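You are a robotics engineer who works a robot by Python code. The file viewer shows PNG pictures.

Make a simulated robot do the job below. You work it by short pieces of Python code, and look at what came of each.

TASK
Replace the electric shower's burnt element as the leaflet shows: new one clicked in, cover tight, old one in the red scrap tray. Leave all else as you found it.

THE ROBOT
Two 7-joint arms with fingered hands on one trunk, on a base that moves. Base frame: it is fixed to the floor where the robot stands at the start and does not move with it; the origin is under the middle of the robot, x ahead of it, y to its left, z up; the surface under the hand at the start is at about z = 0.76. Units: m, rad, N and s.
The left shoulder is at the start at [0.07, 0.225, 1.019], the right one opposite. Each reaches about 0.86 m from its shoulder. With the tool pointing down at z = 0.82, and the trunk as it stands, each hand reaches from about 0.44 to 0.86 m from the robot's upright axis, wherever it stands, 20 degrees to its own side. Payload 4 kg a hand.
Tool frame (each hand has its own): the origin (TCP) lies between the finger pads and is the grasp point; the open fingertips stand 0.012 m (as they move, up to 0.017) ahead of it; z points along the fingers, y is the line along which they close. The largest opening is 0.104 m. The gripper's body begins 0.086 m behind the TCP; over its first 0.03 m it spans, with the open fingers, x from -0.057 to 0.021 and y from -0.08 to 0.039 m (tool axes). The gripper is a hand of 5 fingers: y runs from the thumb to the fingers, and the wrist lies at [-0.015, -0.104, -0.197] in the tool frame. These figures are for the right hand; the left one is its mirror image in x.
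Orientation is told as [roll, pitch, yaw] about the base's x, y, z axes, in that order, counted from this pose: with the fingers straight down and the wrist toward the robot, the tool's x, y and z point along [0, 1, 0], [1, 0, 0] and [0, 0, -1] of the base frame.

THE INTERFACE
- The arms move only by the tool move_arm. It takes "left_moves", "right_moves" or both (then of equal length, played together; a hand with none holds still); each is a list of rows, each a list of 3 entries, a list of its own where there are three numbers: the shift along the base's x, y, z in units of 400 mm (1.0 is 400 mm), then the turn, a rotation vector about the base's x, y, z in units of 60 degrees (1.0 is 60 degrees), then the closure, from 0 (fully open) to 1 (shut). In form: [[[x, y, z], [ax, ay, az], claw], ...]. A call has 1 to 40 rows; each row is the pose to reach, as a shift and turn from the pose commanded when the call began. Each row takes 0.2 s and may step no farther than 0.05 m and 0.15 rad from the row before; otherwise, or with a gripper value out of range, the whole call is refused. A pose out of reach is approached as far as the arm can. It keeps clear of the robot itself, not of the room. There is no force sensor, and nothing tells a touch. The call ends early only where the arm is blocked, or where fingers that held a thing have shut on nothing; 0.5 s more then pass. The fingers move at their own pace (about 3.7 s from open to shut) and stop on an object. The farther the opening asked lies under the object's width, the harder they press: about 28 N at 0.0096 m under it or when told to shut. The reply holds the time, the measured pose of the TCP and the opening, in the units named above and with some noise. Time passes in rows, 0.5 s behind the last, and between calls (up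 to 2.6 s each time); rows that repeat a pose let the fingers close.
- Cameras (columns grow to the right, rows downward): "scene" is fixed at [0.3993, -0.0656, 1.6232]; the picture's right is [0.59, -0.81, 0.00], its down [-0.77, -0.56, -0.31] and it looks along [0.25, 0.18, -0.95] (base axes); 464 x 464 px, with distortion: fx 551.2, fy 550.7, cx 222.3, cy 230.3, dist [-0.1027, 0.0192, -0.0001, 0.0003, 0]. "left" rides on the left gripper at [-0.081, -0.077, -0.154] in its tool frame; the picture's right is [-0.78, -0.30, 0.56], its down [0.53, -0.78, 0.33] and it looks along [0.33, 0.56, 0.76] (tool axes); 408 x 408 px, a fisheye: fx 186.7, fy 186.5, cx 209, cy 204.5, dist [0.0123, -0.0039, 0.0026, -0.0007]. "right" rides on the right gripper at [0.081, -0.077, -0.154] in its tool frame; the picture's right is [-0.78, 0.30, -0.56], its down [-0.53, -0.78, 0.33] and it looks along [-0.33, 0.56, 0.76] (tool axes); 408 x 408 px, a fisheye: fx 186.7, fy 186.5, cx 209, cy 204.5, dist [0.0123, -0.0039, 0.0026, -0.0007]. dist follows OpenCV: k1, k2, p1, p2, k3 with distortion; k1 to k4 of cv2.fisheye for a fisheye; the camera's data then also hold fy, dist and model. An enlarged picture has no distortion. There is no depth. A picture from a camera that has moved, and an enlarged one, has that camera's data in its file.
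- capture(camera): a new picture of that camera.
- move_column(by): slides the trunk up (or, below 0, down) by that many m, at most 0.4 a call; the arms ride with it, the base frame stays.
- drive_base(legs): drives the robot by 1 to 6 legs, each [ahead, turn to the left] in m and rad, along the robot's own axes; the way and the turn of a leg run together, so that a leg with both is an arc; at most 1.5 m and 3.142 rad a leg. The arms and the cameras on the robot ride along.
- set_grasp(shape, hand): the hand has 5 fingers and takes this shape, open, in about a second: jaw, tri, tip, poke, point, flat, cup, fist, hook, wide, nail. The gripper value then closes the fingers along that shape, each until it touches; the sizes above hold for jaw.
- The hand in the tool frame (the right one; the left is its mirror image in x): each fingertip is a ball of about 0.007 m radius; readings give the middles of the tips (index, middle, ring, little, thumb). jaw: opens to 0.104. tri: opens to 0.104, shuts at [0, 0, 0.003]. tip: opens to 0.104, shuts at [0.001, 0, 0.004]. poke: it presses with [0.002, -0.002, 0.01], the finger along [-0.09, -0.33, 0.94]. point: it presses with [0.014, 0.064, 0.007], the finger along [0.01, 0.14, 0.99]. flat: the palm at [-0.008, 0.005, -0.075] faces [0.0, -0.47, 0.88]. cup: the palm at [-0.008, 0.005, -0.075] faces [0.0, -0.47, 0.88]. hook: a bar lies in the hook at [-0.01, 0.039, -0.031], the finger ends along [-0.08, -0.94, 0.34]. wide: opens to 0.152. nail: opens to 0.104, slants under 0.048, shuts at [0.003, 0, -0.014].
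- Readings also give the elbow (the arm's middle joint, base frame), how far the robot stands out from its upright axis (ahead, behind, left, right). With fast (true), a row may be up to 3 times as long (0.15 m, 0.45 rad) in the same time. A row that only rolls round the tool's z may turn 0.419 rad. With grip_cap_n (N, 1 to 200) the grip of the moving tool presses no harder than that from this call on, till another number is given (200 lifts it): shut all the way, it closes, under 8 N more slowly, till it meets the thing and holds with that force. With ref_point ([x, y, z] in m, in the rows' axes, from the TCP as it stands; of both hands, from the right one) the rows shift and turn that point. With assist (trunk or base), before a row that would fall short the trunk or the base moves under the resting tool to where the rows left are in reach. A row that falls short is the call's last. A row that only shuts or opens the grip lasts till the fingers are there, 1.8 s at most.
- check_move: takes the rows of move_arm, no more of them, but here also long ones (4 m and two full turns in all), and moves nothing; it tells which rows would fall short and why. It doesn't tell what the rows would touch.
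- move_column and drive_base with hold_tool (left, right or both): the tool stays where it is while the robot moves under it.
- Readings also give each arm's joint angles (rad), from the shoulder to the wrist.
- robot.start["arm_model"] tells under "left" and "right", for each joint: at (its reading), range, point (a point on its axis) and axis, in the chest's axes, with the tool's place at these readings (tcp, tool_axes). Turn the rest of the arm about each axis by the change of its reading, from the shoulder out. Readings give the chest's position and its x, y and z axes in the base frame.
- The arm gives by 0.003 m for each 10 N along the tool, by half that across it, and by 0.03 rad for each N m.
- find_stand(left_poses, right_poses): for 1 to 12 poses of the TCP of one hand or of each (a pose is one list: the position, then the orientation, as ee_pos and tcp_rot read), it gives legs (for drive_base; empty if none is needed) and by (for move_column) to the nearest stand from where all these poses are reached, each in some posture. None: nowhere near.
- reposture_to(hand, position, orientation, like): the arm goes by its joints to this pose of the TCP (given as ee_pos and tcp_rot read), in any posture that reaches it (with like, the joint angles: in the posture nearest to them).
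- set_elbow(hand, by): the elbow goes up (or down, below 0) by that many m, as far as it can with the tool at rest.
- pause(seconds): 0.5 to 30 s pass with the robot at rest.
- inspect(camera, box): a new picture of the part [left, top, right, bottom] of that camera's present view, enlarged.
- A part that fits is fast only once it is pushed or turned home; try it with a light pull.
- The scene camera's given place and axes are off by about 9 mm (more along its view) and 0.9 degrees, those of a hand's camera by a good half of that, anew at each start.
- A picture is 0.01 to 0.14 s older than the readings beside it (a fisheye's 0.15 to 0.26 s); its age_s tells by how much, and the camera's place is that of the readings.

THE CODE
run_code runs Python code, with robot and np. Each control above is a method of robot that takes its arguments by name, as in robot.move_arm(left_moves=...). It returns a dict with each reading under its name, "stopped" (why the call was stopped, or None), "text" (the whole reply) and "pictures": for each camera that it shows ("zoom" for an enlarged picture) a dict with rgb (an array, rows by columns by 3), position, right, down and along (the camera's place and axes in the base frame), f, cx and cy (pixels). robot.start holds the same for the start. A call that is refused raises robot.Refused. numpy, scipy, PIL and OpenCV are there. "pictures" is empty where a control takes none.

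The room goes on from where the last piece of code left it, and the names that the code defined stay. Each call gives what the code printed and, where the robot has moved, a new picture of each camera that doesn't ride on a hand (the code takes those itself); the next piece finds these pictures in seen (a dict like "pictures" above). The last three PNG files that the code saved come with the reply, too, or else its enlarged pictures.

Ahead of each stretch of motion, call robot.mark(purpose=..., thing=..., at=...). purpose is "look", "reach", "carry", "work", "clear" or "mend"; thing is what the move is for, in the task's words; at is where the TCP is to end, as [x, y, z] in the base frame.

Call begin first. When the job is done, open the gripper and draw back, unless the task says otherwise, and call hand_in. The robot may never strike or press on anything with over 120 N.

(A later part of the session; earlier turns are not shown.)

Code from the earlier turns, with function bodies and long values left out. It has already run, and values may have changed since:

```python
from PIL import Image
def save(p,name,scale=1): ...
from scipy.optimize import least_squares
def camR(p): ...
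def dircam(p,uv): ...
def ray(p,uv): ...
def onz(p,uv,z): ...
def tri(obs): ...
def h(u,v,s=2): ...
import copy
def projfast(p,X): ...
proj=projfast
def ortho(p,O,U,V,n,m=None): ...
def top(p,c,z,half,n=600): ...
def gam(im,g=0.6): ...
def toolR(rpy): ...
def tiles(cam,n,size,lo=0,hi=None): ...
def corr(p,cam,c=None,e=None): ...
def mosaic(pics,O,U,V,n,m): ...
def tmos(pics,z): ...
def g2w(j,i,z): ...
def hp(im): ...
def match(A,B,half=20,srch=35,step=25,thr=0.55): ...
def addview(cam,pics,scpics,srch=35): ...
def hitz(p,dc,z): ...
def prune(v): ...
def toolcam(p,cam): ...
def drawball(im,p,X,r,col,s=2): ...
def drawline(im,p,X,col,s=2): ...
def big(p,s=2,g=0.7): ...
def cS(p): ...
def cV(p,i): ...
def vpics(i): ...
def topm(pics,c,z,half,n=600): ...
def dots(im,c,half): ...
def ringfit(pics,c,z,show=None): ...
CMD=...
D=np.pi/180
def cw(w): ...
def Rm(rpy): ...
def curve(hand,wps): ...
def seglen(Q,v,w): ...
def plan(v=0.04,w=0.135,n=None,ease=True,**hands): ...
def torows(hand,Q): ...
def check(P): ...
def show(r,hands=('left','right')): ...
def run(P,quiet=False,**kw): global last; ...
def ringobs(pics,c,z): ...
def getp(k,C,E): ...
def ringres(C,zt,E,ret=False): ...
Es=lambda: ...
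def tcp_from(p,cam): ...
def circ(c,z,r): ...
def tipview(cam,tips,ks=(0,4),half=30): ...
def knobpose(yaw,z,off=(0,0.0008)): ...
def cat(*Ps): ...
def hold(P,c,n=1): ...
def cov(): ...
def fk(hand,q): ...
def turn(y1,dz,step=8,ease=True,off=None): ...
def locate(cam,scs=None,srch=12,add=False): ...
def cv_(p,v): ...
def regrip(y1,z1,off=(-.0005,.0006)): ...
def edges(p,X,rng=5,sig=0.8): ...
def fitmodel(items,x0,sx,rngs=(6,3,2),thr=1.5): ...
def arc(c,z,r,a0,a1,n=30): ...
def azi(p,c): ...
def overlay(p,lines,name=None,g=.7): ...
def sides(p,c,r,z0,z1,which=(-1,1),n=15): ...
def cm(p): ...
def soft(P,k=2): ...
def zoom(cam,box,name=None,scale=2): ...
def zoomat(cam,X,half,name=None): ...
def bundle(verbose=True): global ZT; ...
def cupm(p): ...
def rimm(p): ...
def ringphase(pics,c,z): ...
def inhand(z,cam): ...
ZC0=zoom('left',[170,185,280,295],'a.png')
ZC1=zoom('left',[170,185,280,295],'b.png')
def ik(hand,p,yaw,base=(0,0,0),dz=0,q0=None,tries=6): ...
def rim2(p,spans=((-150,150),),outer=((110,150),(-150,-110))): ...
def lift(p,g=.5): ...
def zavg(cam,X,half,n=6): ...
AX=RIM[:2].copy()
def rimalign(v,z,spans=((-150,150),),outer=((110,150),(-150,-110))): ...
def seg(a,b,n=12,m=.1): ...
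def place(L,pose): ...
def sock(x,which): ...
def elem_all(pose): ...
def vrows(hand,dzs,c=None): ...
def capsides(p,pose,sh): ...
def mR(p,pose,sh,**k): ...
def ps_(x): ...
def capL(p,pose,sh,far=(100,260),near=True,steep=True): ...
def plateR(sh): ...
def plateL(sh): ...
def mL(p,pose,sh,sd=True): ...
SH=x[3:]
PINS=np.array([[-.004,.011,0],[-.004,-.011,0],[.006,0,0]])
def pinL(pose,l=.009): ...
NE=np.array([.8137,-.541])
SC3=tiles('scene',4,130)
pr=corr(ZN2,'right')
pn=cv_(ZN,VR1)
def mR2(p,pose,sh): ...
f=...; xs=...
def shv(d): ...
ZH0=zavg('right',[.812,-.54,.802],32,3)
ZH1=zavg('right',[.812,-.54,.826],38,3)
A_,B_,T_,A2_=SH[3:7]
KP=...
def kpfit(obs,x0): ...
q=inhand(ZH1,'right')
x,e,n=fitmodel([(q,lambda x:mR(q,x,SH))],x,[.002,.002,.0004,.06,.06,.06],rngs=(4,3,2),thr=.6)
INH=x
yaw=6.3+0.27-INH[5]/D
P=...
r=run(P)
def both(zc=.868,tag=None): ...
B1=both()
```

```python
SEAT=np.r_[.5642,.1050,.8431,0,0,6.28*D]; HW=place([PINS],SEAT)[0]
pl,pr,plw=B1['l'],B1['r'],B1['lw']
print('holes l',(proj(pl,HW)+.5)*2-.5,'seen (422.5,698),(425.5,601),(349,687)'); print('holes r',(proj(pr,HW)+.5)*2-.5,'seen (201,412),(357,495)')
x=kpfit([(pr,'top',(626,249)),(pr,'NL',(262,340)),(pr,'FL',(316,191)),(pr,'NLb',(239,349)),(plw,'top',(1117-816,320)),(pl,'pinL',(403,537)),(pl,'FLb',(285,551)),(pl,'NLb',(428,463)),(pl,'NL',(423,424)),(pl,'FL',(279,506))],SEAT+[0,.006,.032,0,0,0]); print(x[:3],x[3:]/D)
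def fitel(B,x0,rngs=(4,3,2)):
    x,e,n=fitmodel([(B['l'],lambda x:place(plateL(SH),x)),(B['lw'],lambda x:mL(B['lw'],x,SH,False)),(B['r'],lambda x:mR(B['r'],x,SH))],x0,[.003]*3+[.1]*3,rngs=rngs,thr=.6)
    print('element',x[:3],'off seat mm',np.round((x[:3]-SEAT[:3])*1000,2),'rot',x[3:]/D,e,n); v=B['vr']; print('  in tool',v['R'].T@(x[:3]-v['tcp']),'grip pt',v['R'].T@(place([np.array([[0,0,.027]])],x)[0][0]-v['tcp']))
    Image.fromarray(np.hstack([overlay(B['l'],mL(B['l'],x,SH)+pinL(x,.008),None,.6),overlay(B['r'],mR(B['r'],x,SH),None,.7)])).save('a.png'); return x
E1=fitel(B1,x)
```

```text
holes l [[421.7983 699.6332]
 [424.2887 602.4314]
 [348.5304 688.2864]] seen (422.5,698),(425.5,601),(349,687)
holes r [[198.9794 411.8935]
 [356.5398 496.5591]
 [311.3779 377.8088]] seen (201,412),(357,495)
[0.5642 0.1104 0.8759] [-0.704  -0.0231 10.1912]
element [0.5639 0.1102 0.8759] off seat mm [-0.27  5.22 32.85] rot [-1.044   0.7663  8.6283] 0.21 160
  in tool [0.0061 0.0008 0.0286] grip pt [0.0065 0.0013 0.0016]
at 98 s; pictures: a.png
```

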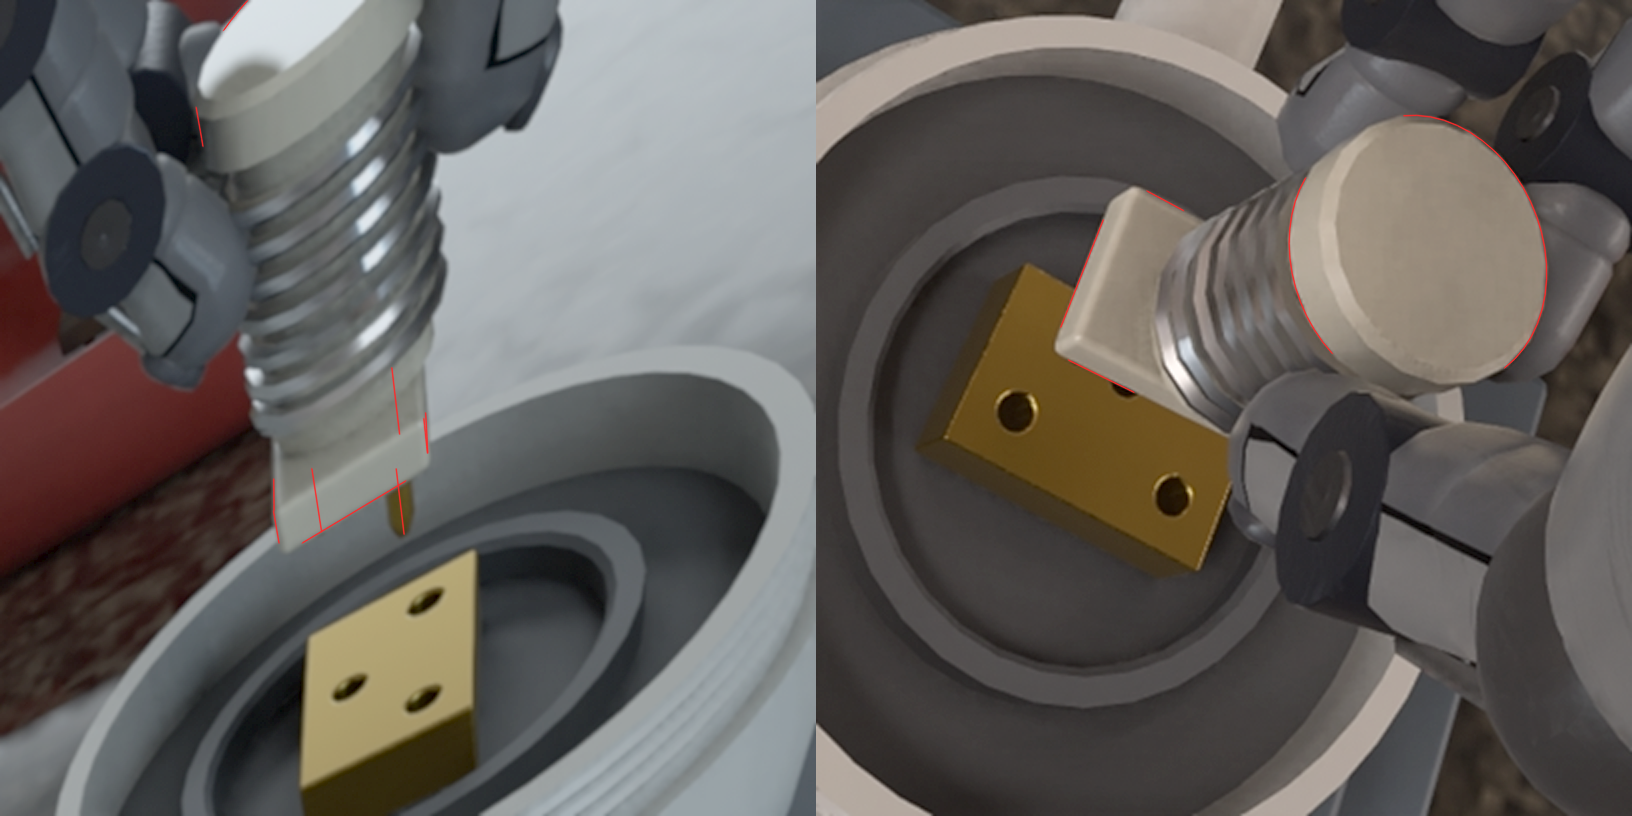

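```python
def target(E,dz,hand='right',goal=None):
    goal=SEAT if goal is None else goal
    dR=Rm(goal[3:])*Rm(E[3:]).inv(); s=CMD[hand]
    return goal[:3]+[0,0,dz]+dR.apply(s['p']-E[:3]),(dR*Rm(s['rpy'])).as_euler('xyz')/D
Ea=E1*.65+x*.35
p,rpy=target(Ea,.0105); print(p,rpy)
P=soft(plan(v=.012,right=[(p,rpy,None)]),3); print(len(P['right'])); assert 'every row' in check(P)
robot.mark(purpose='carry',thing="new element to the socket",at=list(map(float,p)))
r=run(P)
B2=both(.858)
E2=fitel(B2,SEAT+[0,0,.0105,0,0,0],(6,4,3,2)); overlay(B2['l'],[],'b.png',.6); overlay(B2['lw'],[],'c.png',.6)
```

```text
[0.5629 0.0993 0.8826] [ 0.9441 -0.452   3.9479]
6
t 99.2 stopped None chest [0.1654, 0.001, 1.0269]
right [0.5627, 0.1001, 0.8827] [0.014, -0.011, 0.068] w 0.0146 err mm [-0.2  0.8  0.1] rot err [-0.002 -0.003 -0.001] q [1.78, 0.042, -1.555, 2.012, 1.143, -1.705, 1.88] elbow [0.5577, -0.2158, 1.0967]
   tips [[0.0103, 0.017, 0.0034], [-0.0099, 0.0079, 0.0008], [-0.025, -0.0041, -0.0659], [-0.0371, -0.0051, -0.0702], [0.0019, -0.014, 0.0021]]
right joints allow a turn about the tool's z of [1.396, -4.363]
right view 11 matches 155 median shift [ 0.001 -0.001  0.   ]
  seen TCP [0.5632 0.0984 0.8833] minus cmd mm [ 0.3 -0.8  0.7] rot err [-0.0038 -0.0036 -0.0032] n 145 e [ 0.0015 -0.0014 -0.0005  0.0015  0.0012 -0.0026]
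left view 11 matches 86 median shift [-0.0004  0.0001  0.    ]
  seen TCP [0.6102 0.4191 0.8841] minus cmd mm [ 0.2 -0.9 -0.9] rot err [-0.0011 -0.0014 -0.0027] n 86 e [-0.0002  0.     -0.0001 -0.0001  0.0006 -0.0002]
  rim shift mm [ 0.14  0.01 -0.27] 0.02 62
  rim shift mm [-0.17  1.27  0.76] 0.1 98
element [0.5642 0.1047 0.8543] off seat mm [-0.02 -0.34 11.23] rot [0.4043 0.3522 5.4955] 0.23 154
  in tool [0.0058 0.0011 0.0291] grip pt [0.0059 0.0016 0.0021]
at 99 s; pictures: scene, a.png, b.png, c.png
```

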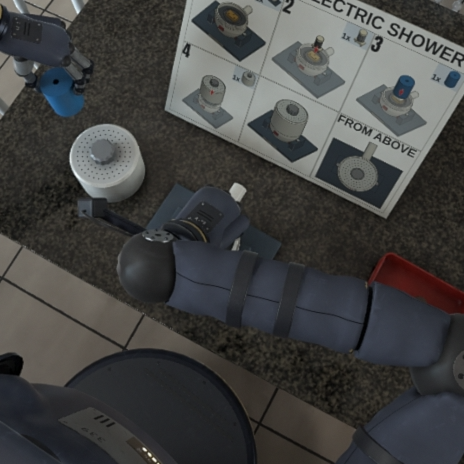

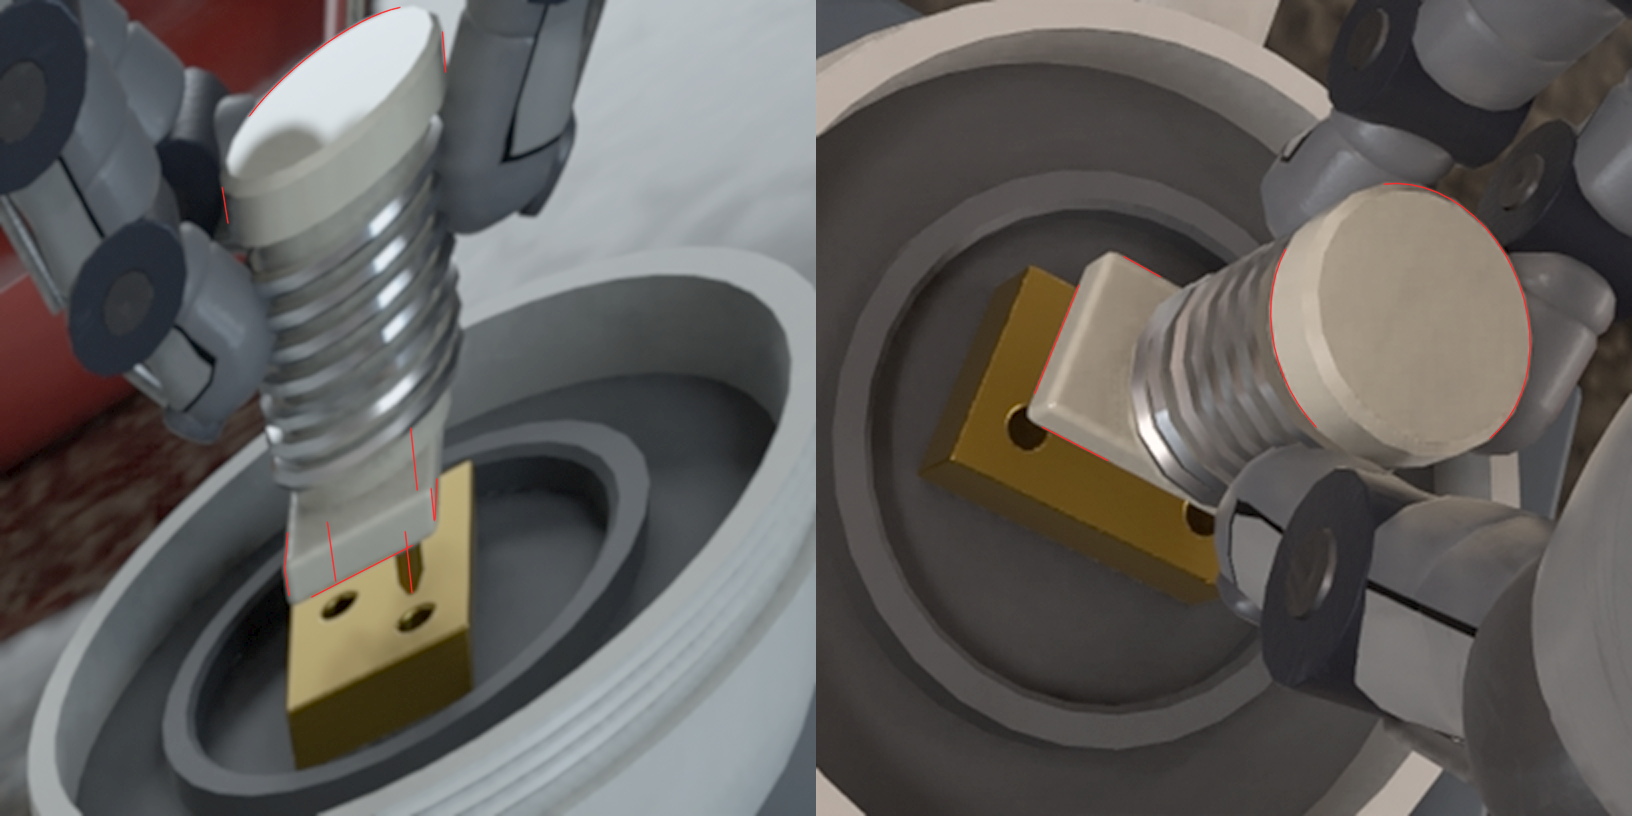

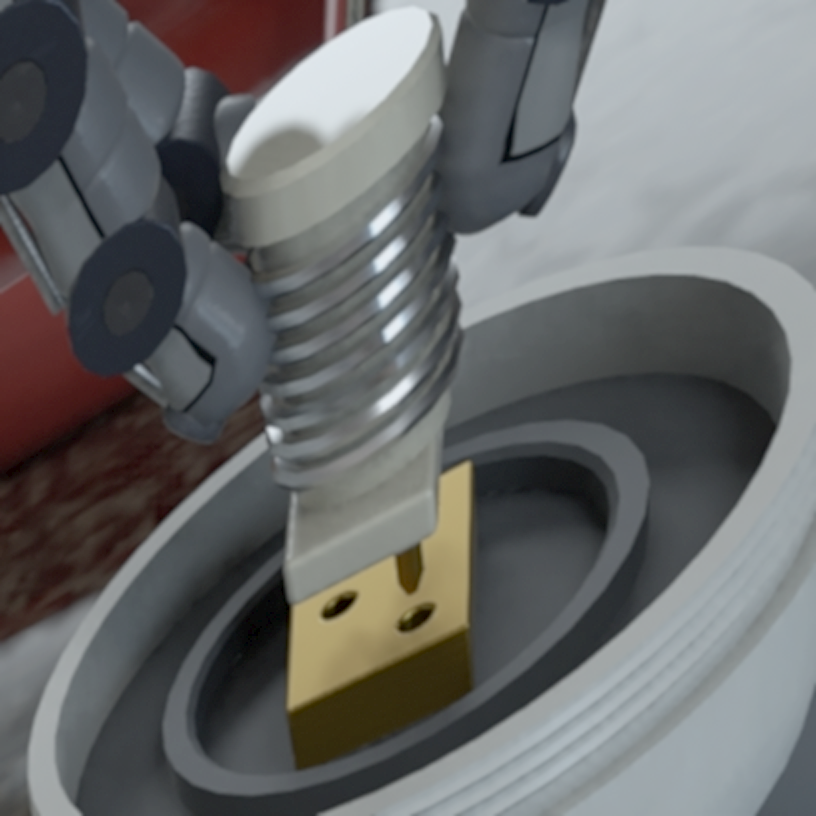

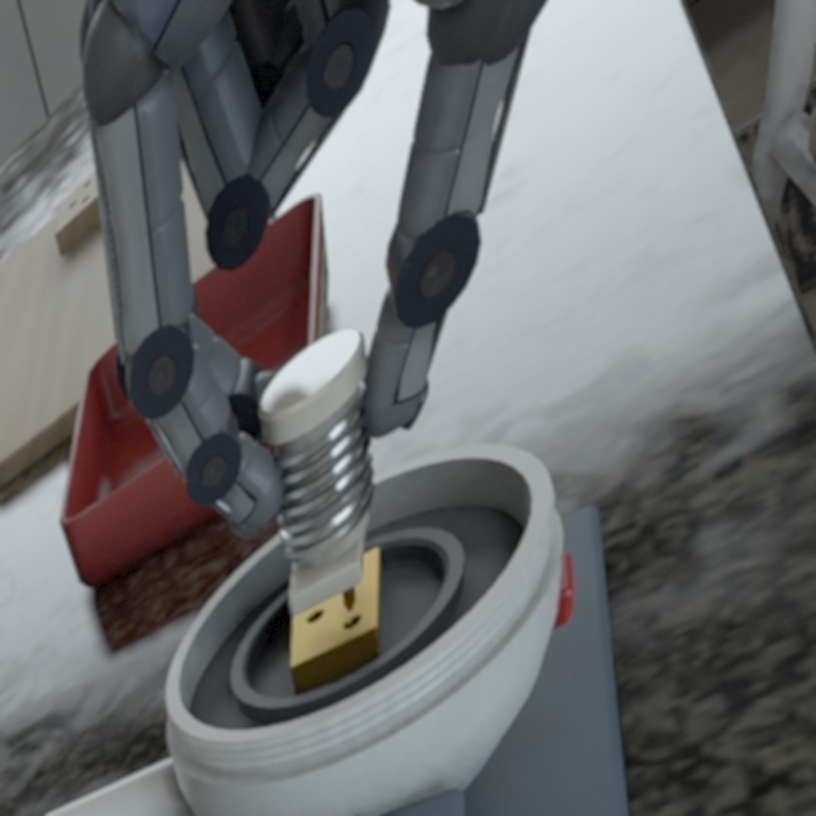

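```python
p,rpy=target(E2*np.r_[1,1,1,.5,.5,1],0); p[2]+=.0004; print(p,rpy); SEATP=p.copy()
P={'right':np.array([np.r_[p+[0,0,d],rpy*D,1] for d in (.009,.007,.005,.003,.001,-.001,-.003,-.0045,-.005)])}
robot.mark(purpose='work',thing="new element (press home in the socket)",at=list(map(float,p)))
r=run(P)
B3=both(.855)
E3=fitel(B3,SEAT+[0,0,.0005,0,0,0],(6,4,3,2)); overlay(B3['l'],[],'b.png',.6)
```

```text
[0.5629 0.0997 0.8718] [ 0.7468 -0.6335  4.7347]
t 101.0 stopped None chest [0.1651, -0.0007, 1.0278]
right [0.5633, 0.0976, 0.8717] [0.012, -0.017, 0.073] w 0.0123 err mm [ 0.4 -2.1  4.9] rot err [-0.001 -0.006 -0.01 ] q [1.759, 0.042, -1.581, 2.019, 1.11, -1.693, 1.887] elbow [0.5608, -0.2199, 1.0884]
   tips [[0.0046, 0.0162, 0.004], [-0.0095, 0.0071, 0.0011], [-0.025, -0.0041, -0.0659], [-0.0371, -0.0051, -0.0702], [0.0005, -0.0125, 0.0035]]
right joints allow a turn about the tool's z of [1.396, -4.363]
right view 11 matches 148 median shift [ 0.001  -0.0003  0.    ]
  seen TCP [0.5645 0.0978 0.8716] minus cmd mm [ 1.6 -1.8  4.8] rot err [-0.0023 -0.0052 -0.0098] n 141 e [ 0.0014  0.0002  0.0002 -0.0013  0.0012  0.0007]
left view 11 matches 88 median shift [-0.0005  0.0015  0.    ]
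  seen TCP [0.6101 0.4184 0.8844] minus cmd mm [ 0.1 -1.6 -0.6] rot err [-0.0006 -0.0018 -0.0029] n 87 e [-0.0005  0.0014 -0.0004 -0.     -0.0004 -0.0006]
  rim shift mm [ 0.16 -0.02 -0.27] 0.03 61
  rim shift mm [-0.12  1.36  0.84] 0.02 97
element [0.5642 0.1051 0.8432] off seat mm [0.01 0.08 0.1 ] rot [-0.1805 -0.332   7.3122] 0.2 154
  in tool [ 0.007  -0.0002  0.0285] grip pt [0.0073 0.     0.0015]
at 101 s; pictures: scene, a.png, b.png
```

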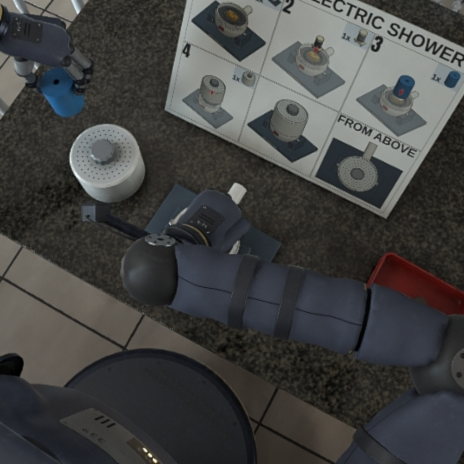

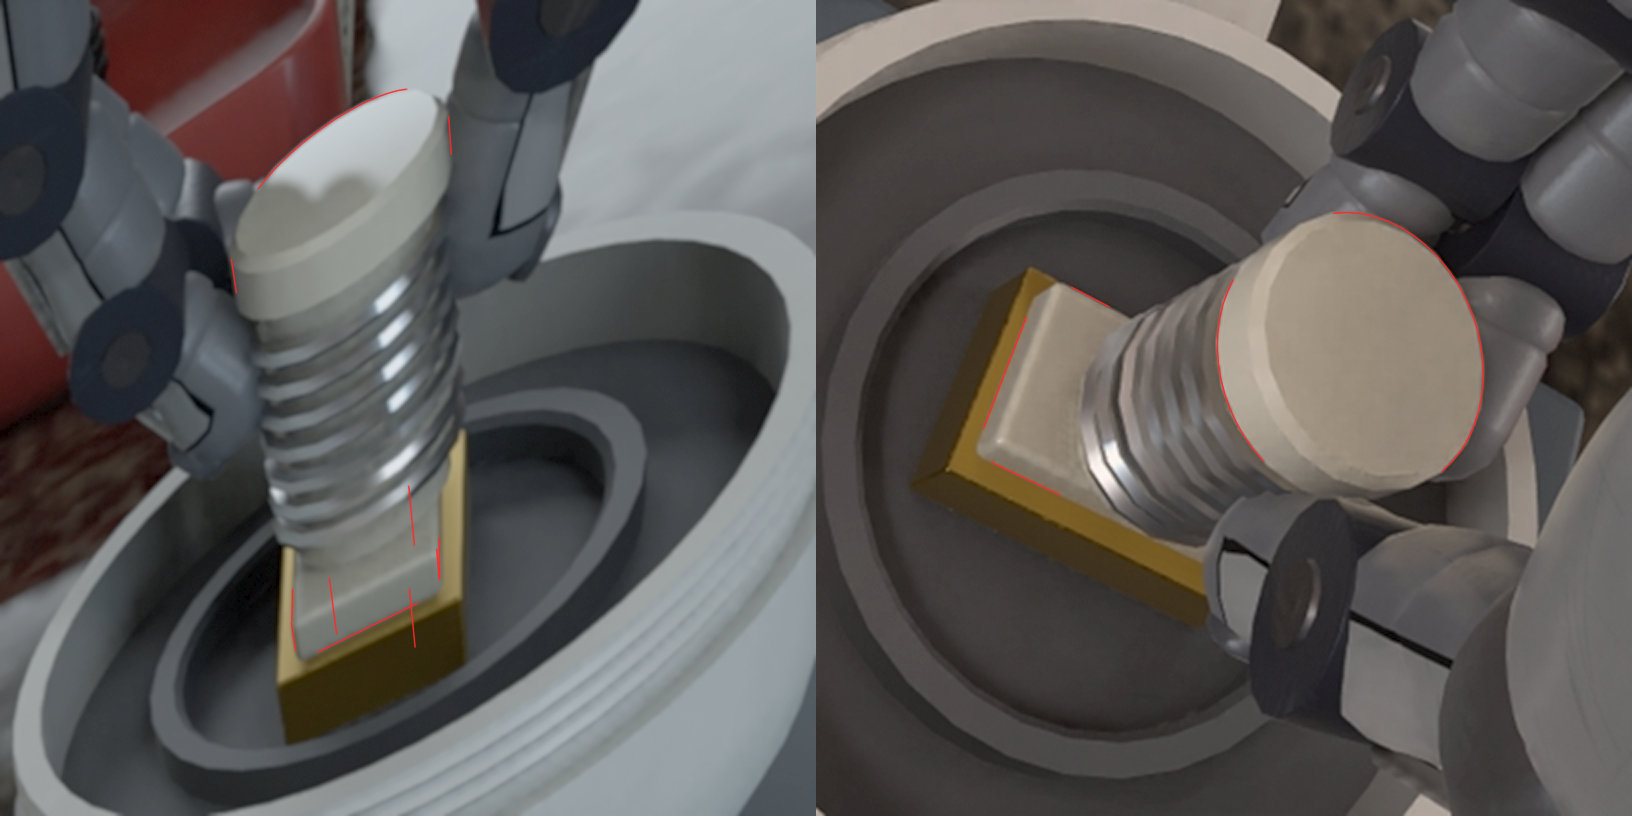

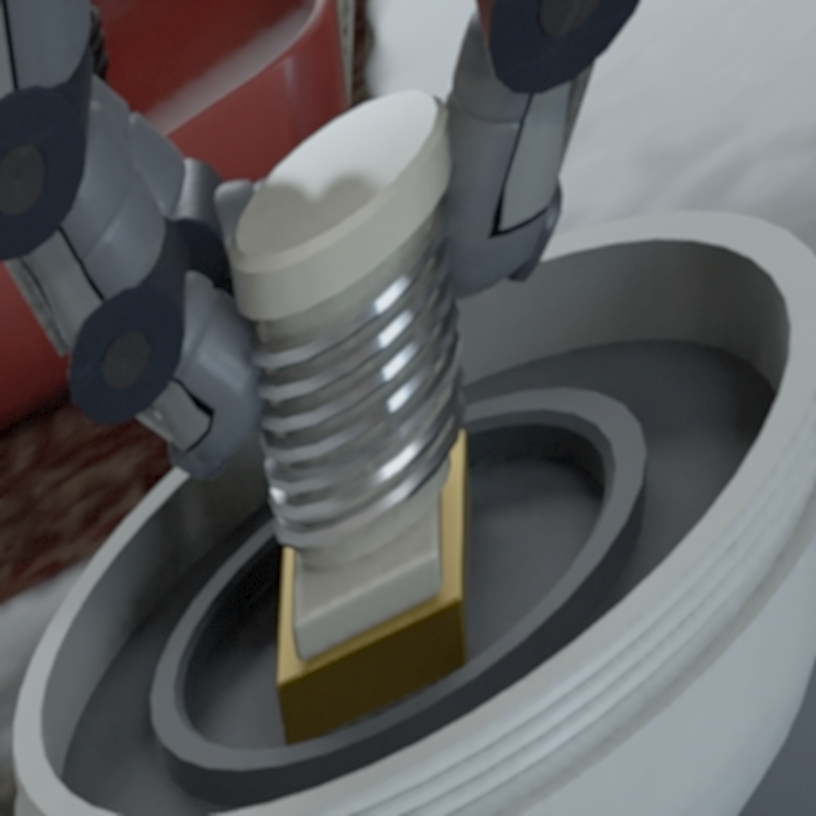

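```python
s=CMD['right']; p=SEATP+[.0008,-.0008,0]
P={'right':np.array([np.r_[p+[0,0,d],s['rpy'],1] for d in (-.002,0,.001,.0015,.0016)])}
robot.mark(purpose='work',thing="new element (light pull to check the click)",at=list(map(float,p)))
r=run(P,grip_cap_n=10)
B4=both(.855)
E4=fitel(B4,SEAT+[0,0,.0005,0,0,0],(6,4,3,2)); overlay(B4['l'],[],'b.png',.6)
```

```text
t 102.4 stopped None chest [0.1654, 0.0001, 1.0263]
right [0.5637, 0.0977, 0.8732] [0.009, -0.008, 0.071] w 0.0125 err mm [-0.  -1.2 -0.2] rot err [-0.004  0.003 -0.012] q [1.761, 0.045, -1.576, 2.018, 1.119, -1.696, 1.883] elbow [0.557, -0.2211, 1.0893]
   tips [[0.0072, 0.0166, 0.0046], [-0.0091, 0.0084, 0.0028], [-0.025, -0.0041, -0.0659], [-0.0371, -0.0051, -0.0702], [-0.0002, -0.0146, 0.0028]]
right joints allow a turn about the tool's z of [1.396, -4.363]
right view 11 matches 150 median shift [ 0.0005 -0.0008  0.    ]
  seen TCP [0.5643 0.097  0.8724] minus cmd mm [ 0.6 -1.9 -0.9] rot err [-0.0035  0.0009 -0.0126] n 143 e [ 0.0008 -0.0014 -0.0002  0.0009  0.0004  0.0013]
left view 11 matches 87 median shift [-0.0007  0.0013  0.    ]
  seen TCP [0.6102 0.4187 0.8844] minus cmd mm [ 0.2 -1.3 -0.6] rot err [-0.0009 -0.0014 -0.0025] n 87 e [-0.0008  0.0012 -0.0001  0.0002 -0.0008 -0.0005]
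  rim shift mm [ 0.15 -0.04 -0.25] 0.18 62
  rim shift mm [-0.12  1.31  0.79] 0.05 96
element [0.5642 0.1051 0.8433] off seat mm [-0.03  0.15  0.19] rot [-0.1767 -0.3023  7.2076] 0.22 152
  in tool [0.0078 0.0002 0.0292] grip pt [0.0082 0.0003 0.0022]
at 102 s; pictures: scene, a.png, b.png
```

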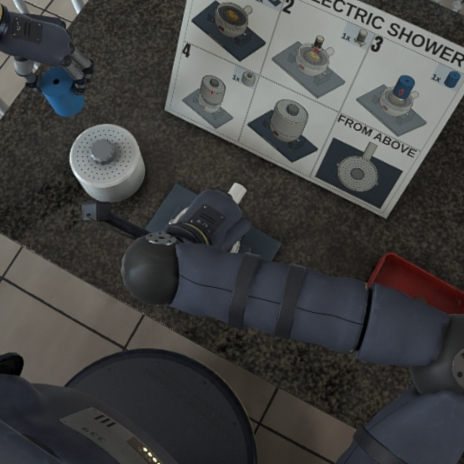

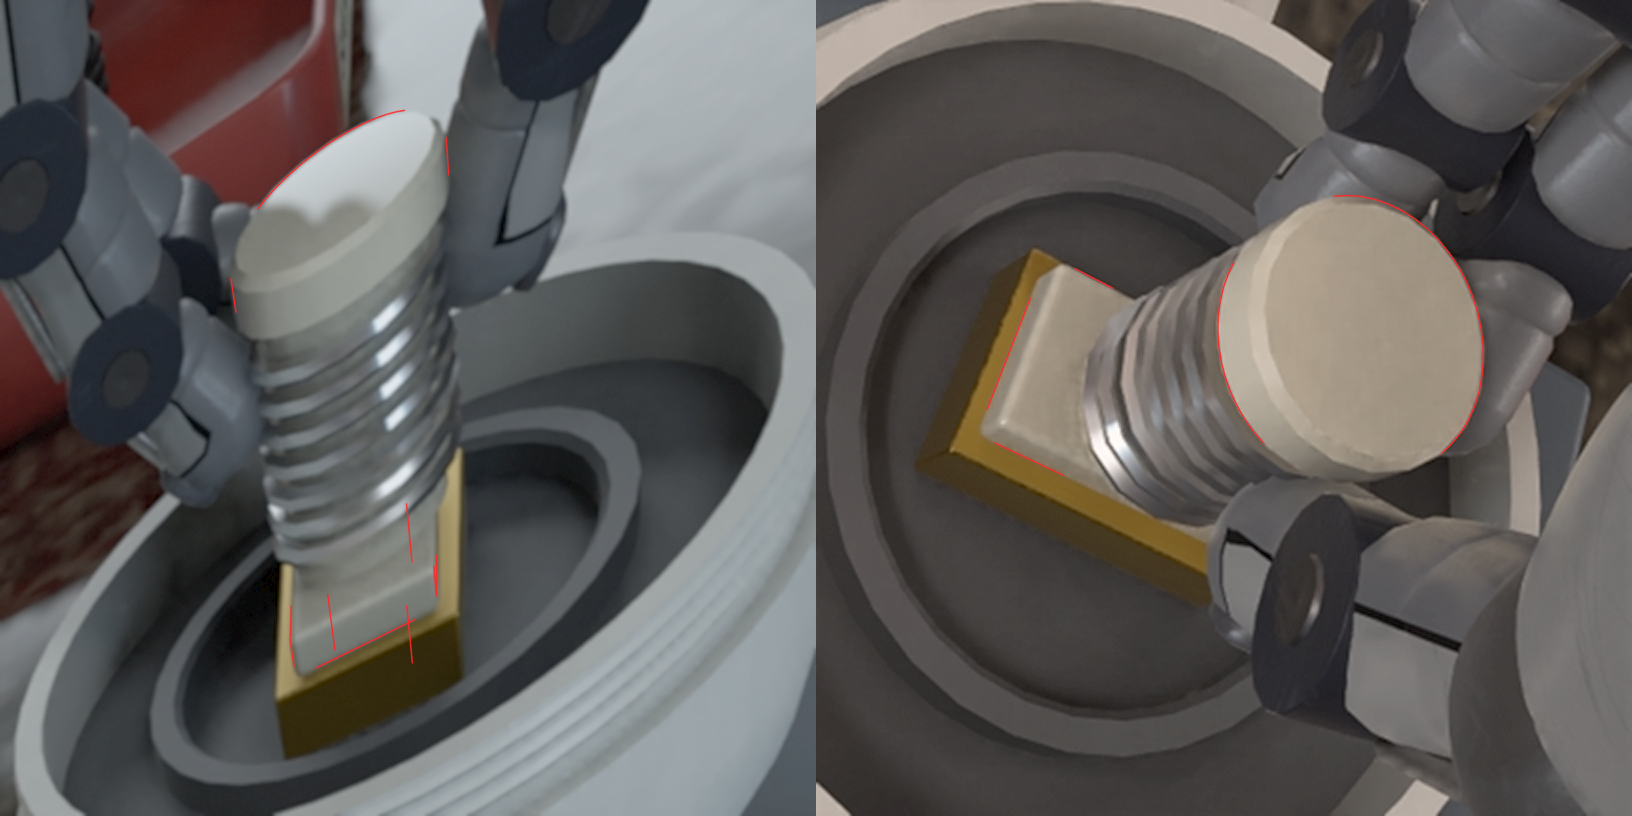

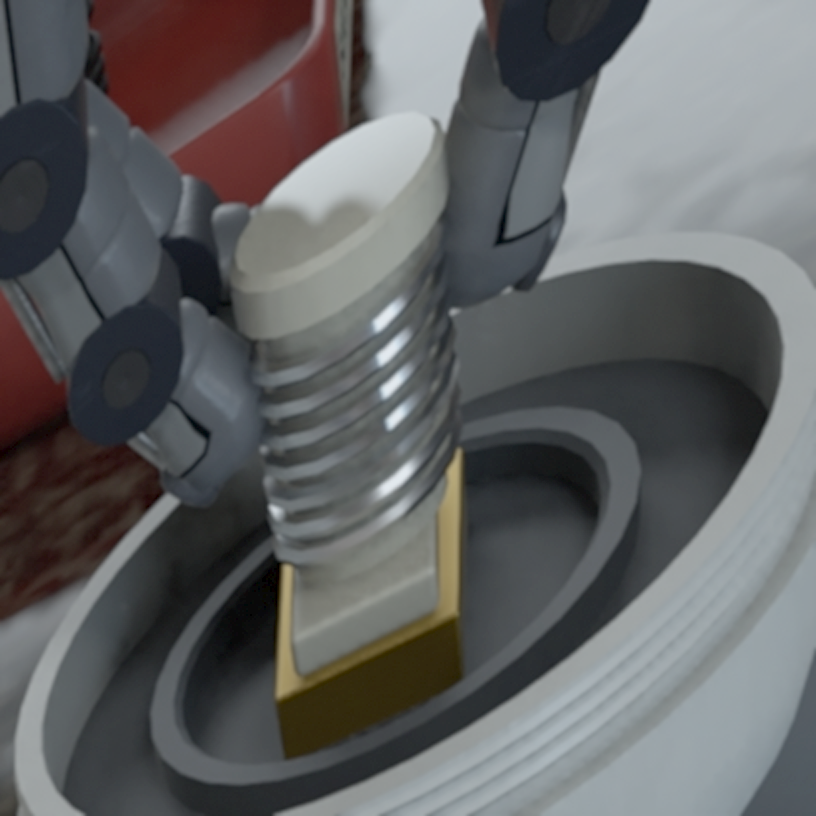

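```python
r=run(vrows('right',[.0007,.0012,.0013]))
B5=both(.855)
E5=fitel(B5,SEAT+[0,0,.0005,0,0,0],(6,4,3,2))
```

```text
t 103.2 stopped None chest [0.1656, 0.0001, 1.0263]
right [0.5632, 0.0967, 0.872] [0.009, -0.007, 0.071] w 0.013 err mm [-0.5 -2.2 -2.7] rot err [-0.004  0.004 -0.012] q [1.761, 0.044, -1.573, 2.016, 1.122, -1.698, 1.881] elbow [0.5629, -0.222, 1.0885]
   tips [[0.0072, 0.0166, 0.0046], [-0.0095, 0.0069, 0.0013], [-0.025, -0.0041, -0.0659], [-0.0371, -0.0051, -0.0702], [-0.0012, -0.0145, 0.0027]]
right joints allow a turn about the tool's z of [1.396, -4.363]
right view 11 matches 147 median shift [ 0.0009 -0.      0.    ]
  seen TCP [0.5646 0.0967 0.8725] minus cmd mm [ 0.9 -2.1 -2.1] rot err [-0.0041  0.001  -0.0127] n 140 e [ 0.0007 -0.0012 -0.0003  0.0022 -0.0005  0.0009]
left view 11 matches 87 median shift [-0.0012 -0.0003  0.    ]
  seen TCP [0.6106 0.4188 0.884 ] minus cmd mm [ 0.6 -1.2 -1. ] rot err [-0.0009 -0.0009 -0.0028] n 86 e [-0.001  -0.0002 -0.0001 -0.0003  0.0004 -0.0006]
  rim shift mm [ 0.17 -0.04 -0.24] 0.05 62
  rim shift mm [-0.17  1.3   0.8 ] 0.01 96
element [0.5642 0.1052 0.8433] off seat mm [0.01 0.15 0.18] rot [-0.194  -0.3943  7.3569] 0.19 152
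  in tool [ 0.0082 -0.0001  0.0293] grip pt [ 0.0085 -0.0001  0.0023]
at 103 s; pictures: scene, a.png
```

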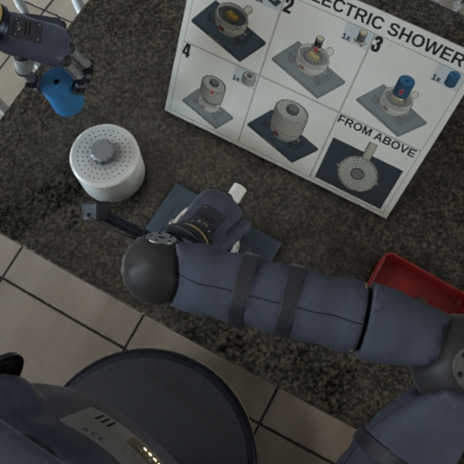

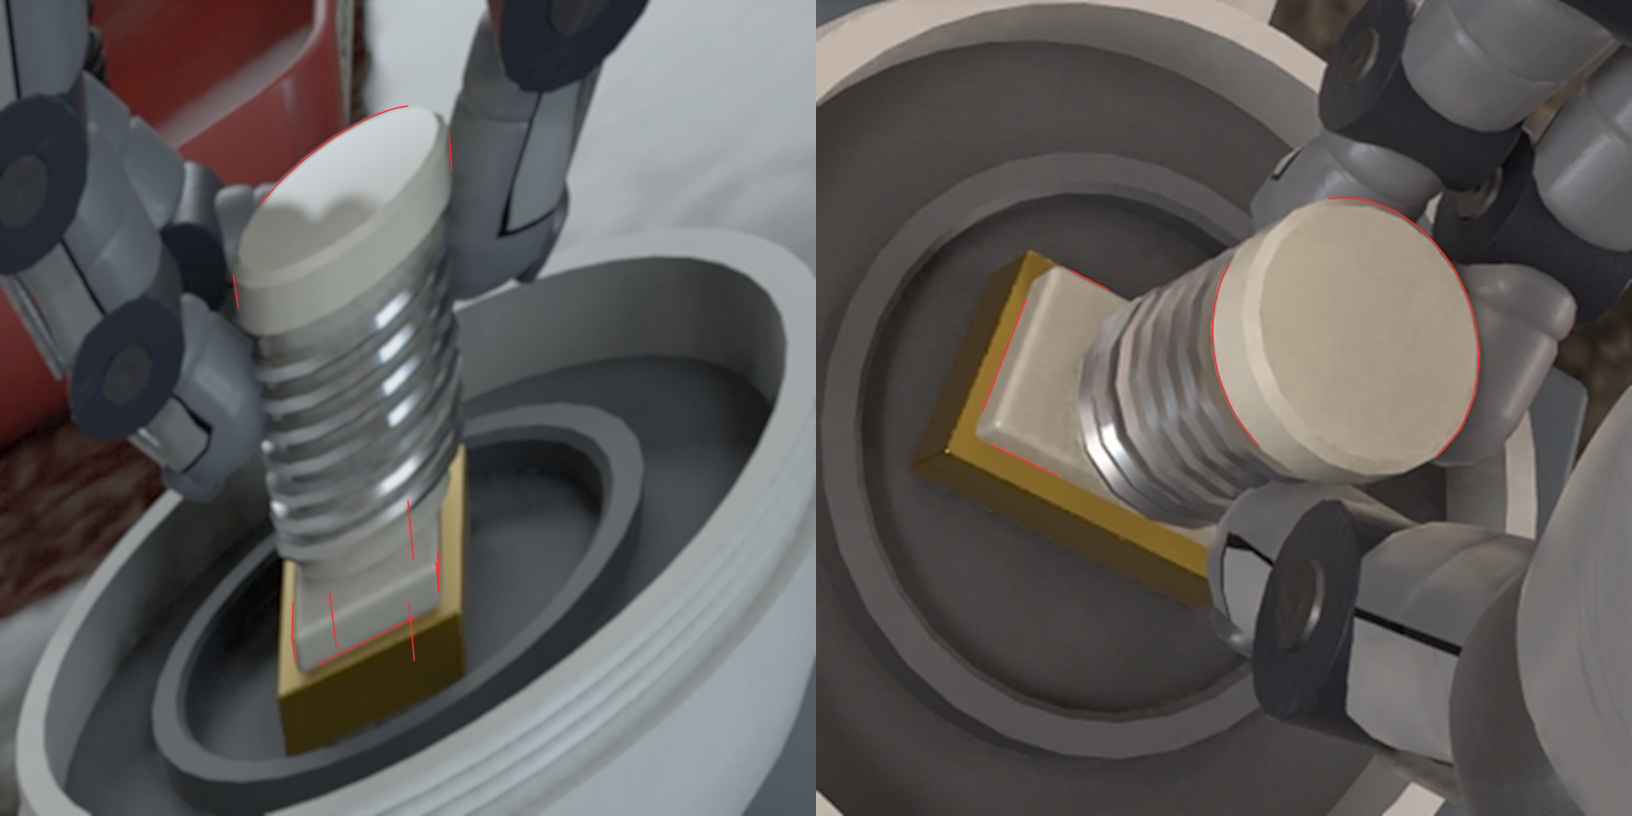

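```python
ZC2=zoom('left',[170,185,280,295])
def cupM(p,pose,Hc=.0625,top=((-100,60),),bottom=True):
    a=azi(p,pose[:2]); b=np.arccos(.026/np.linalg.norm(p['position'][:2]-pose[:2]))
    L=[arc((0,0),0,.026,a+u,a+w,int((w-u)/5)) for u,w in top]+[arc((0,0),0,.0048,a-70,a+70,10)]
    L+=[seg([.026*np.cos(a*D+s*b),.026*np.sin(a*D+s*b),-.004],[.026*np.cos(a*D+s*b),.026*np.sin(a*D+s*b),-Hc+.008],16) for s in ((1,) if top else (-1,1))]
    if bottom: L.append(arc((0,0),-Hc,.026,a-60,a+65,24))
    return place(L,np.r_[pose[:5],0])
for nm,z in (('seated',ZC0),('lifted',ZC1),('now',ZC2)):
    q=inhand(z,'left'); x,e,n=fitmodel([(q,lambda x:cupM(q,x,top=((-20,170),),bottom=nm!='seated'))],[0,0,.014,0,0],[.003]*3+[.05]*2,thr=.6); print(nm,x[:3],x[3:]/D,e,n)
overlay(q,cupM(q,x,top=((-20,170),)),'c.png'); CUPIN=x
assert np.abs(x[:2]).max()<.003 and np.abs(x[3:]).max()<.06
s=CMD['right']; p=s['p']-[0,0,.002]; P0={'right':np.array([np.r_[p,s['rpy'],1],np.r_[p,s['rpy'],cw(.05)]])}
old=copy.deepcopy(s); s['p']=p; s['c']=cw(.05)
P1=plan(v=.03,right=[([.564,.098,.912],[0,0,5],None),([.575,.03,.935],14,cw(.07)),([.63,-.19,.915],50,0),([.635,-.21,.90],55,0)],
   left=[([.606,.405,.93],-49,None),([.585,.28,.963],-40,None),([AX[0],AX[1]+.002,.958],-30,None)])
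CMD['right']=old
sl=CMD['left']; ql=np.r_[sl['p'],sl['rpy'],sl['c']]
P=soft({'right':np.vstack([P0['right'],P1['right']]),'left':np.vstack([ql,ql,P1['left']])})
print(len(P['left']),check(P),'min hand gap',np.linalg.norm(P['left'][:,:3]-P['right'][:,:3],axis=1).min()); assert 'every row' in check(P)
def camp(h_,Q): return np.array([q[:3]+toolR(q[3:6])@[.081*(1 if h_=='right' else -1),-.077,-.154] for q in Q])
print('camera gap',np.linalg.norm(camp('left',P['left'])-camp('right',P['right']),axis=1).min())
robot.mark(purpose='clear',thing="new element",at=[.635,-.21,.90])
run({'right':P['right'][:2]},quiet=True,grip_cap_n=200)
robot.mark(purpose='carry',thing="blue cup back over the element",at=[*map(float,AX),.882])
r=run({k:Q[2:] for k,Q in P.items()})
vl=locate('left',SC3); vr=locate('right',SC3)
zl=zoom('left',[170,185,290,305],'a.png'); zr=zavg('right',[*AX,.885],36,3); overlay(zr,[],'b.png')
```

```text
seated [-0.0036  0.      0.0149] [-0.4779 -1.9768] 0.19 67
lifted [ 0.0017 -0.0004  0.013 ] [0.7642 3.6779] 0.42 58
now [0.0018 0.0015 0.0095] [-0.0648  3.2054] 0.3 55
18 every row is in reach min hand gap 0.3169910240800942
camera gap 0.24774494132137062
t 108.7 stopped None chest [0.1649, 0.0004, 1.026]
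right [0.6338, -0.2107, 0.9006] [-0.003, -0.006, 0.952] w 0.1029 err mm [-1.2 -0.7  0.6] rot err [ 0.003 -0.006 -0.008] q [1.538, 1.187, -1.297, 2.051, 1.724, -1.143, -0.087] elbow [0.3794, -0.5235, 1.0268]
   tips [[0.0089, 0.057, 0.003], [-0.0096, 0.0593, 0.005], [-0.0249, -0.007, -0.0548], [-0.0359, -0.0089, -0.062], [0.0002, -0.0597, 0.0022]]
left [0.564, 0.106, 0.9564] [0.002, -0.001, -0.53] w 0.0409 err mm [-0.2 -1.  -1.6] rot err [ 0.001 -0.002 -0.006] q [2.051, 0.925, -1.574, 2.358, 1.511, -1.25, 0.99] elbow [0.4246, 0.4767, 1.1258]
   tips [[-0.0087, 0.025, 0.0039], [0.0089, 0.0249, 0.0044], [0.0245, -0.0035, -0.066], [0.0364, -0.0057, -0.0711], [0.0005, -0.0345, 0.0028]]
left joints allow a turn about the tool's z of [3.84, -2.793]
right joints allow a turn about the tool's z of [3.142, -2.967]
left view 11 matches 246 median shift [0.0004 0.0018 0.    ]
  seen TCP [0.5644 0.1068 0.9565] minus cmd mm [ 0.2 -0.2 -1.5] rot err [ 0.0008 -0.0044 -0.0046] n 236 e [ 0.0002  0.0016  0.0007  0.0007 -0.0001  0.0003]
right view 11 matches 198 median shift [0.001  0.0004 0.    ]
  seen TCP [ 0.6356 -0.2104  0.9002] minus cmd mm [ 0.6 -0.4  0.2] rot err [ 0.0041 -0.0054 -0.0071] n 193 e [ 0.0013  0.0003 -0.0002  0.0006  0.0014 -0.0003]
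at 109 s; pictures: scene, c.png, a.png, b.png
```

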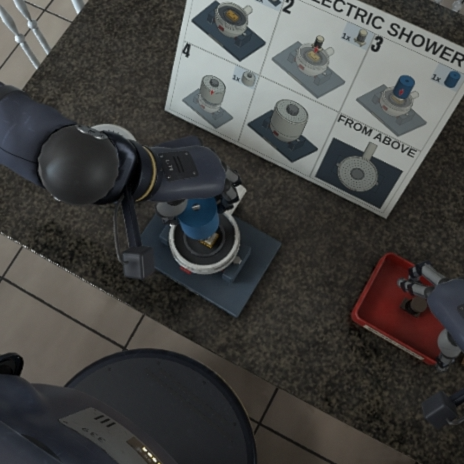

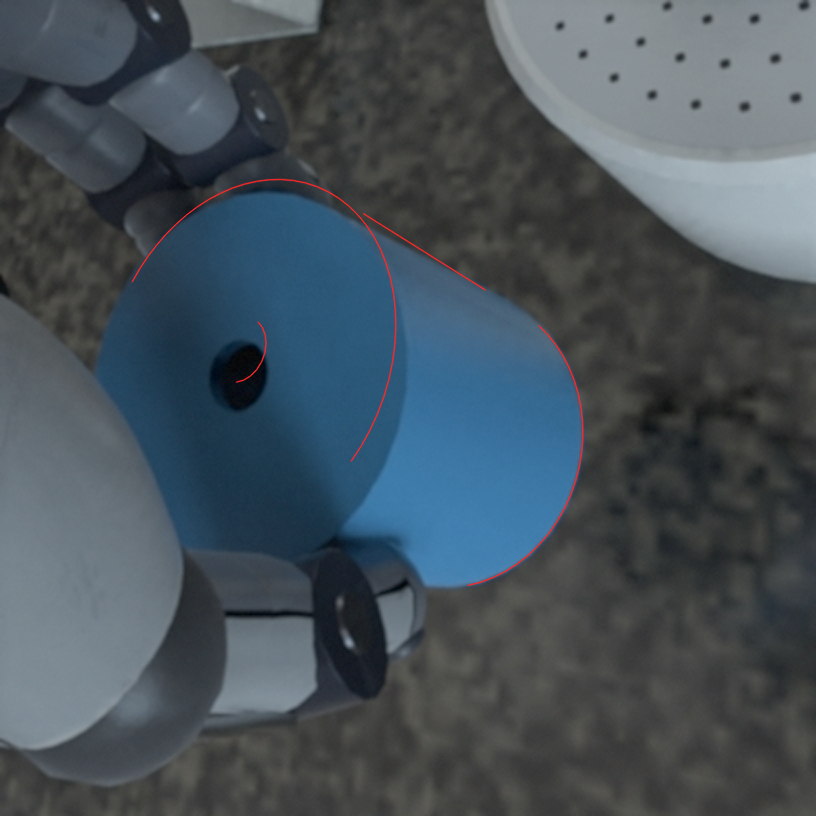

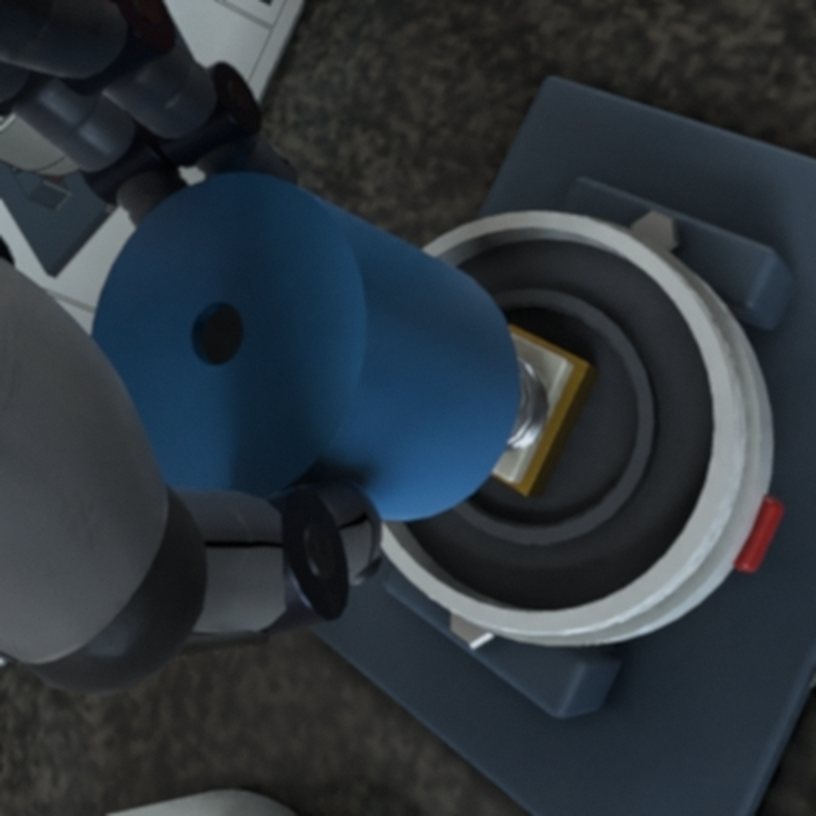

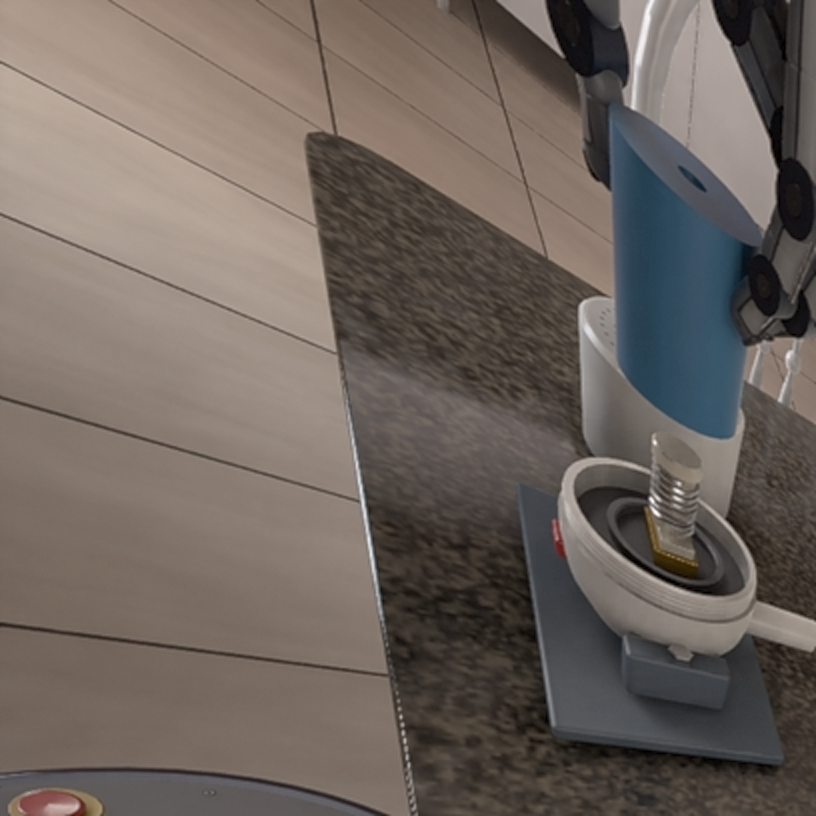

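```python
def cupviews(zc):
    vl=locate('left',SC3); vr=locate('right',SC3)
    zl=zoom('left',[170,185,290,305]); zr=zavg('right',[*AX,zc],22,3); zrr=zoomat('right',[*AX,.85],28); zs=zavg('scene',[*AX,zc],39,3)
    vr2=rimalign(vr,zrr,((-120,120),),((100,125),(-125,-100)))
    return dict(vl=vl,vr=vr,l=cv_(zl,vl),r=cv_(zr,vr2),s=cS(zs),rr=cv_(zrr,vr2))
C1=cupviews(.94)
def cupAll(p,pose,Hc,top,bot,sd):
    a=azi(p,pose[:2]); b=np.arccos(.026/np.linalg.norm(p['position'][:2]-pose[:2]))
    L=[arc((0,0),0,.026,a+u,a+w,int((w-u)/5)) for u,w in top]
    L+=[seg([.026*np.cos(a*D+s*b),.026*np.sin(a*D+s*b),-.004],[.026*np.cos(a*D+s*b),.026*np.sin(a*D+s*b),-Hc+.004],16) for s in sd]
    L+=[arc((0,0),-Hc,.026,a+u,a+w,int((w-u)/5)) for u,w in bot]
    return place(L,np.r_[pose[:5],0])
print(tri([(C1['l'],h(217,333)),(cv_(zr,vr),h(693,179))]))
x0=np.r_[tri([(C1['l'],h(217,333)),(cv_(zr,vr),h(693,179))])[0],0,0,.0625]
spec=dict(l=(((-50,170),),((-60,65),),(1,)),r=(((-170,170),),((-75,75),),(-1,1)),s=(((-50,50),),((-70,70),),()))
def cupshow(C,x,spec): Image.fromarray(np.hstack([overlay(C[k],cupAll(C[k],x,x[5],*spec[k]))[:816] for k in 'lrs'])).save('a.png')
def cupfit(C,x0,spec,sh=.003,rngs=(8,5,3,2)):
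    x,e,n=fitmodel([(C[k],(lambda x,k=k:cupAll(C[k],x,x[5],*spec[k]))) for k in 'lrs'],x0,[.002]*3+[.06,.06,sh],rngs=rngs,thr=.6)
    b=place([np.array([[0,0,-x[5]]])],np.r_[x[:5],0])[0][0]
    print('cup top',x[:3],'tilt',x[3:5]/D,'H',x[5],'bottom',b,'off mm',(b[:2]-AX)*1000,e,n); cupshow(C,x,spec); return x
CX=cupfit(C1,x0,spec)
```

```text
left view 11 matches 246 median shift [0.0004 0.0018 0.    ]
  seen TCP [0.5644 0.1068 0.9565] minus cmd mm [ 0.2 -0.2 -1.5] rot err [ 0.0008 -0.0045 -0.0046] n 237 e [ 0.0002  0.0016  0.0007  0.0007 -0.0001  0.0003]
right view 11 matches 198 median shift [0.001  0.0004 0.    ]
  seen TCP [ 0.6356 -0.2104  0.9003] minus cmd mm [ 0.6 -0.4  0.3] rot err [ 0.0041 -0.0055 -0.0071] n 193 e [ 0.0013  0.0003 -0.0002  0.0006  0.0013 -0.0003]
  rim shift mm [-0.09 -0.3   0.18] 0.03 75
(array([0.5603, 0.1087, 0.9717]), [0.0002, 0.0002])
cup top [0.5602 0.109  0.9718] tilt [-0.732  -2.3068] H 0.06266477917463477 bottom [0.5627 0.1082 0.9092] off mm [-1.4487  3.205 ] 0.22 257
at 109 s; pictures: none, as the robot has not moved
```

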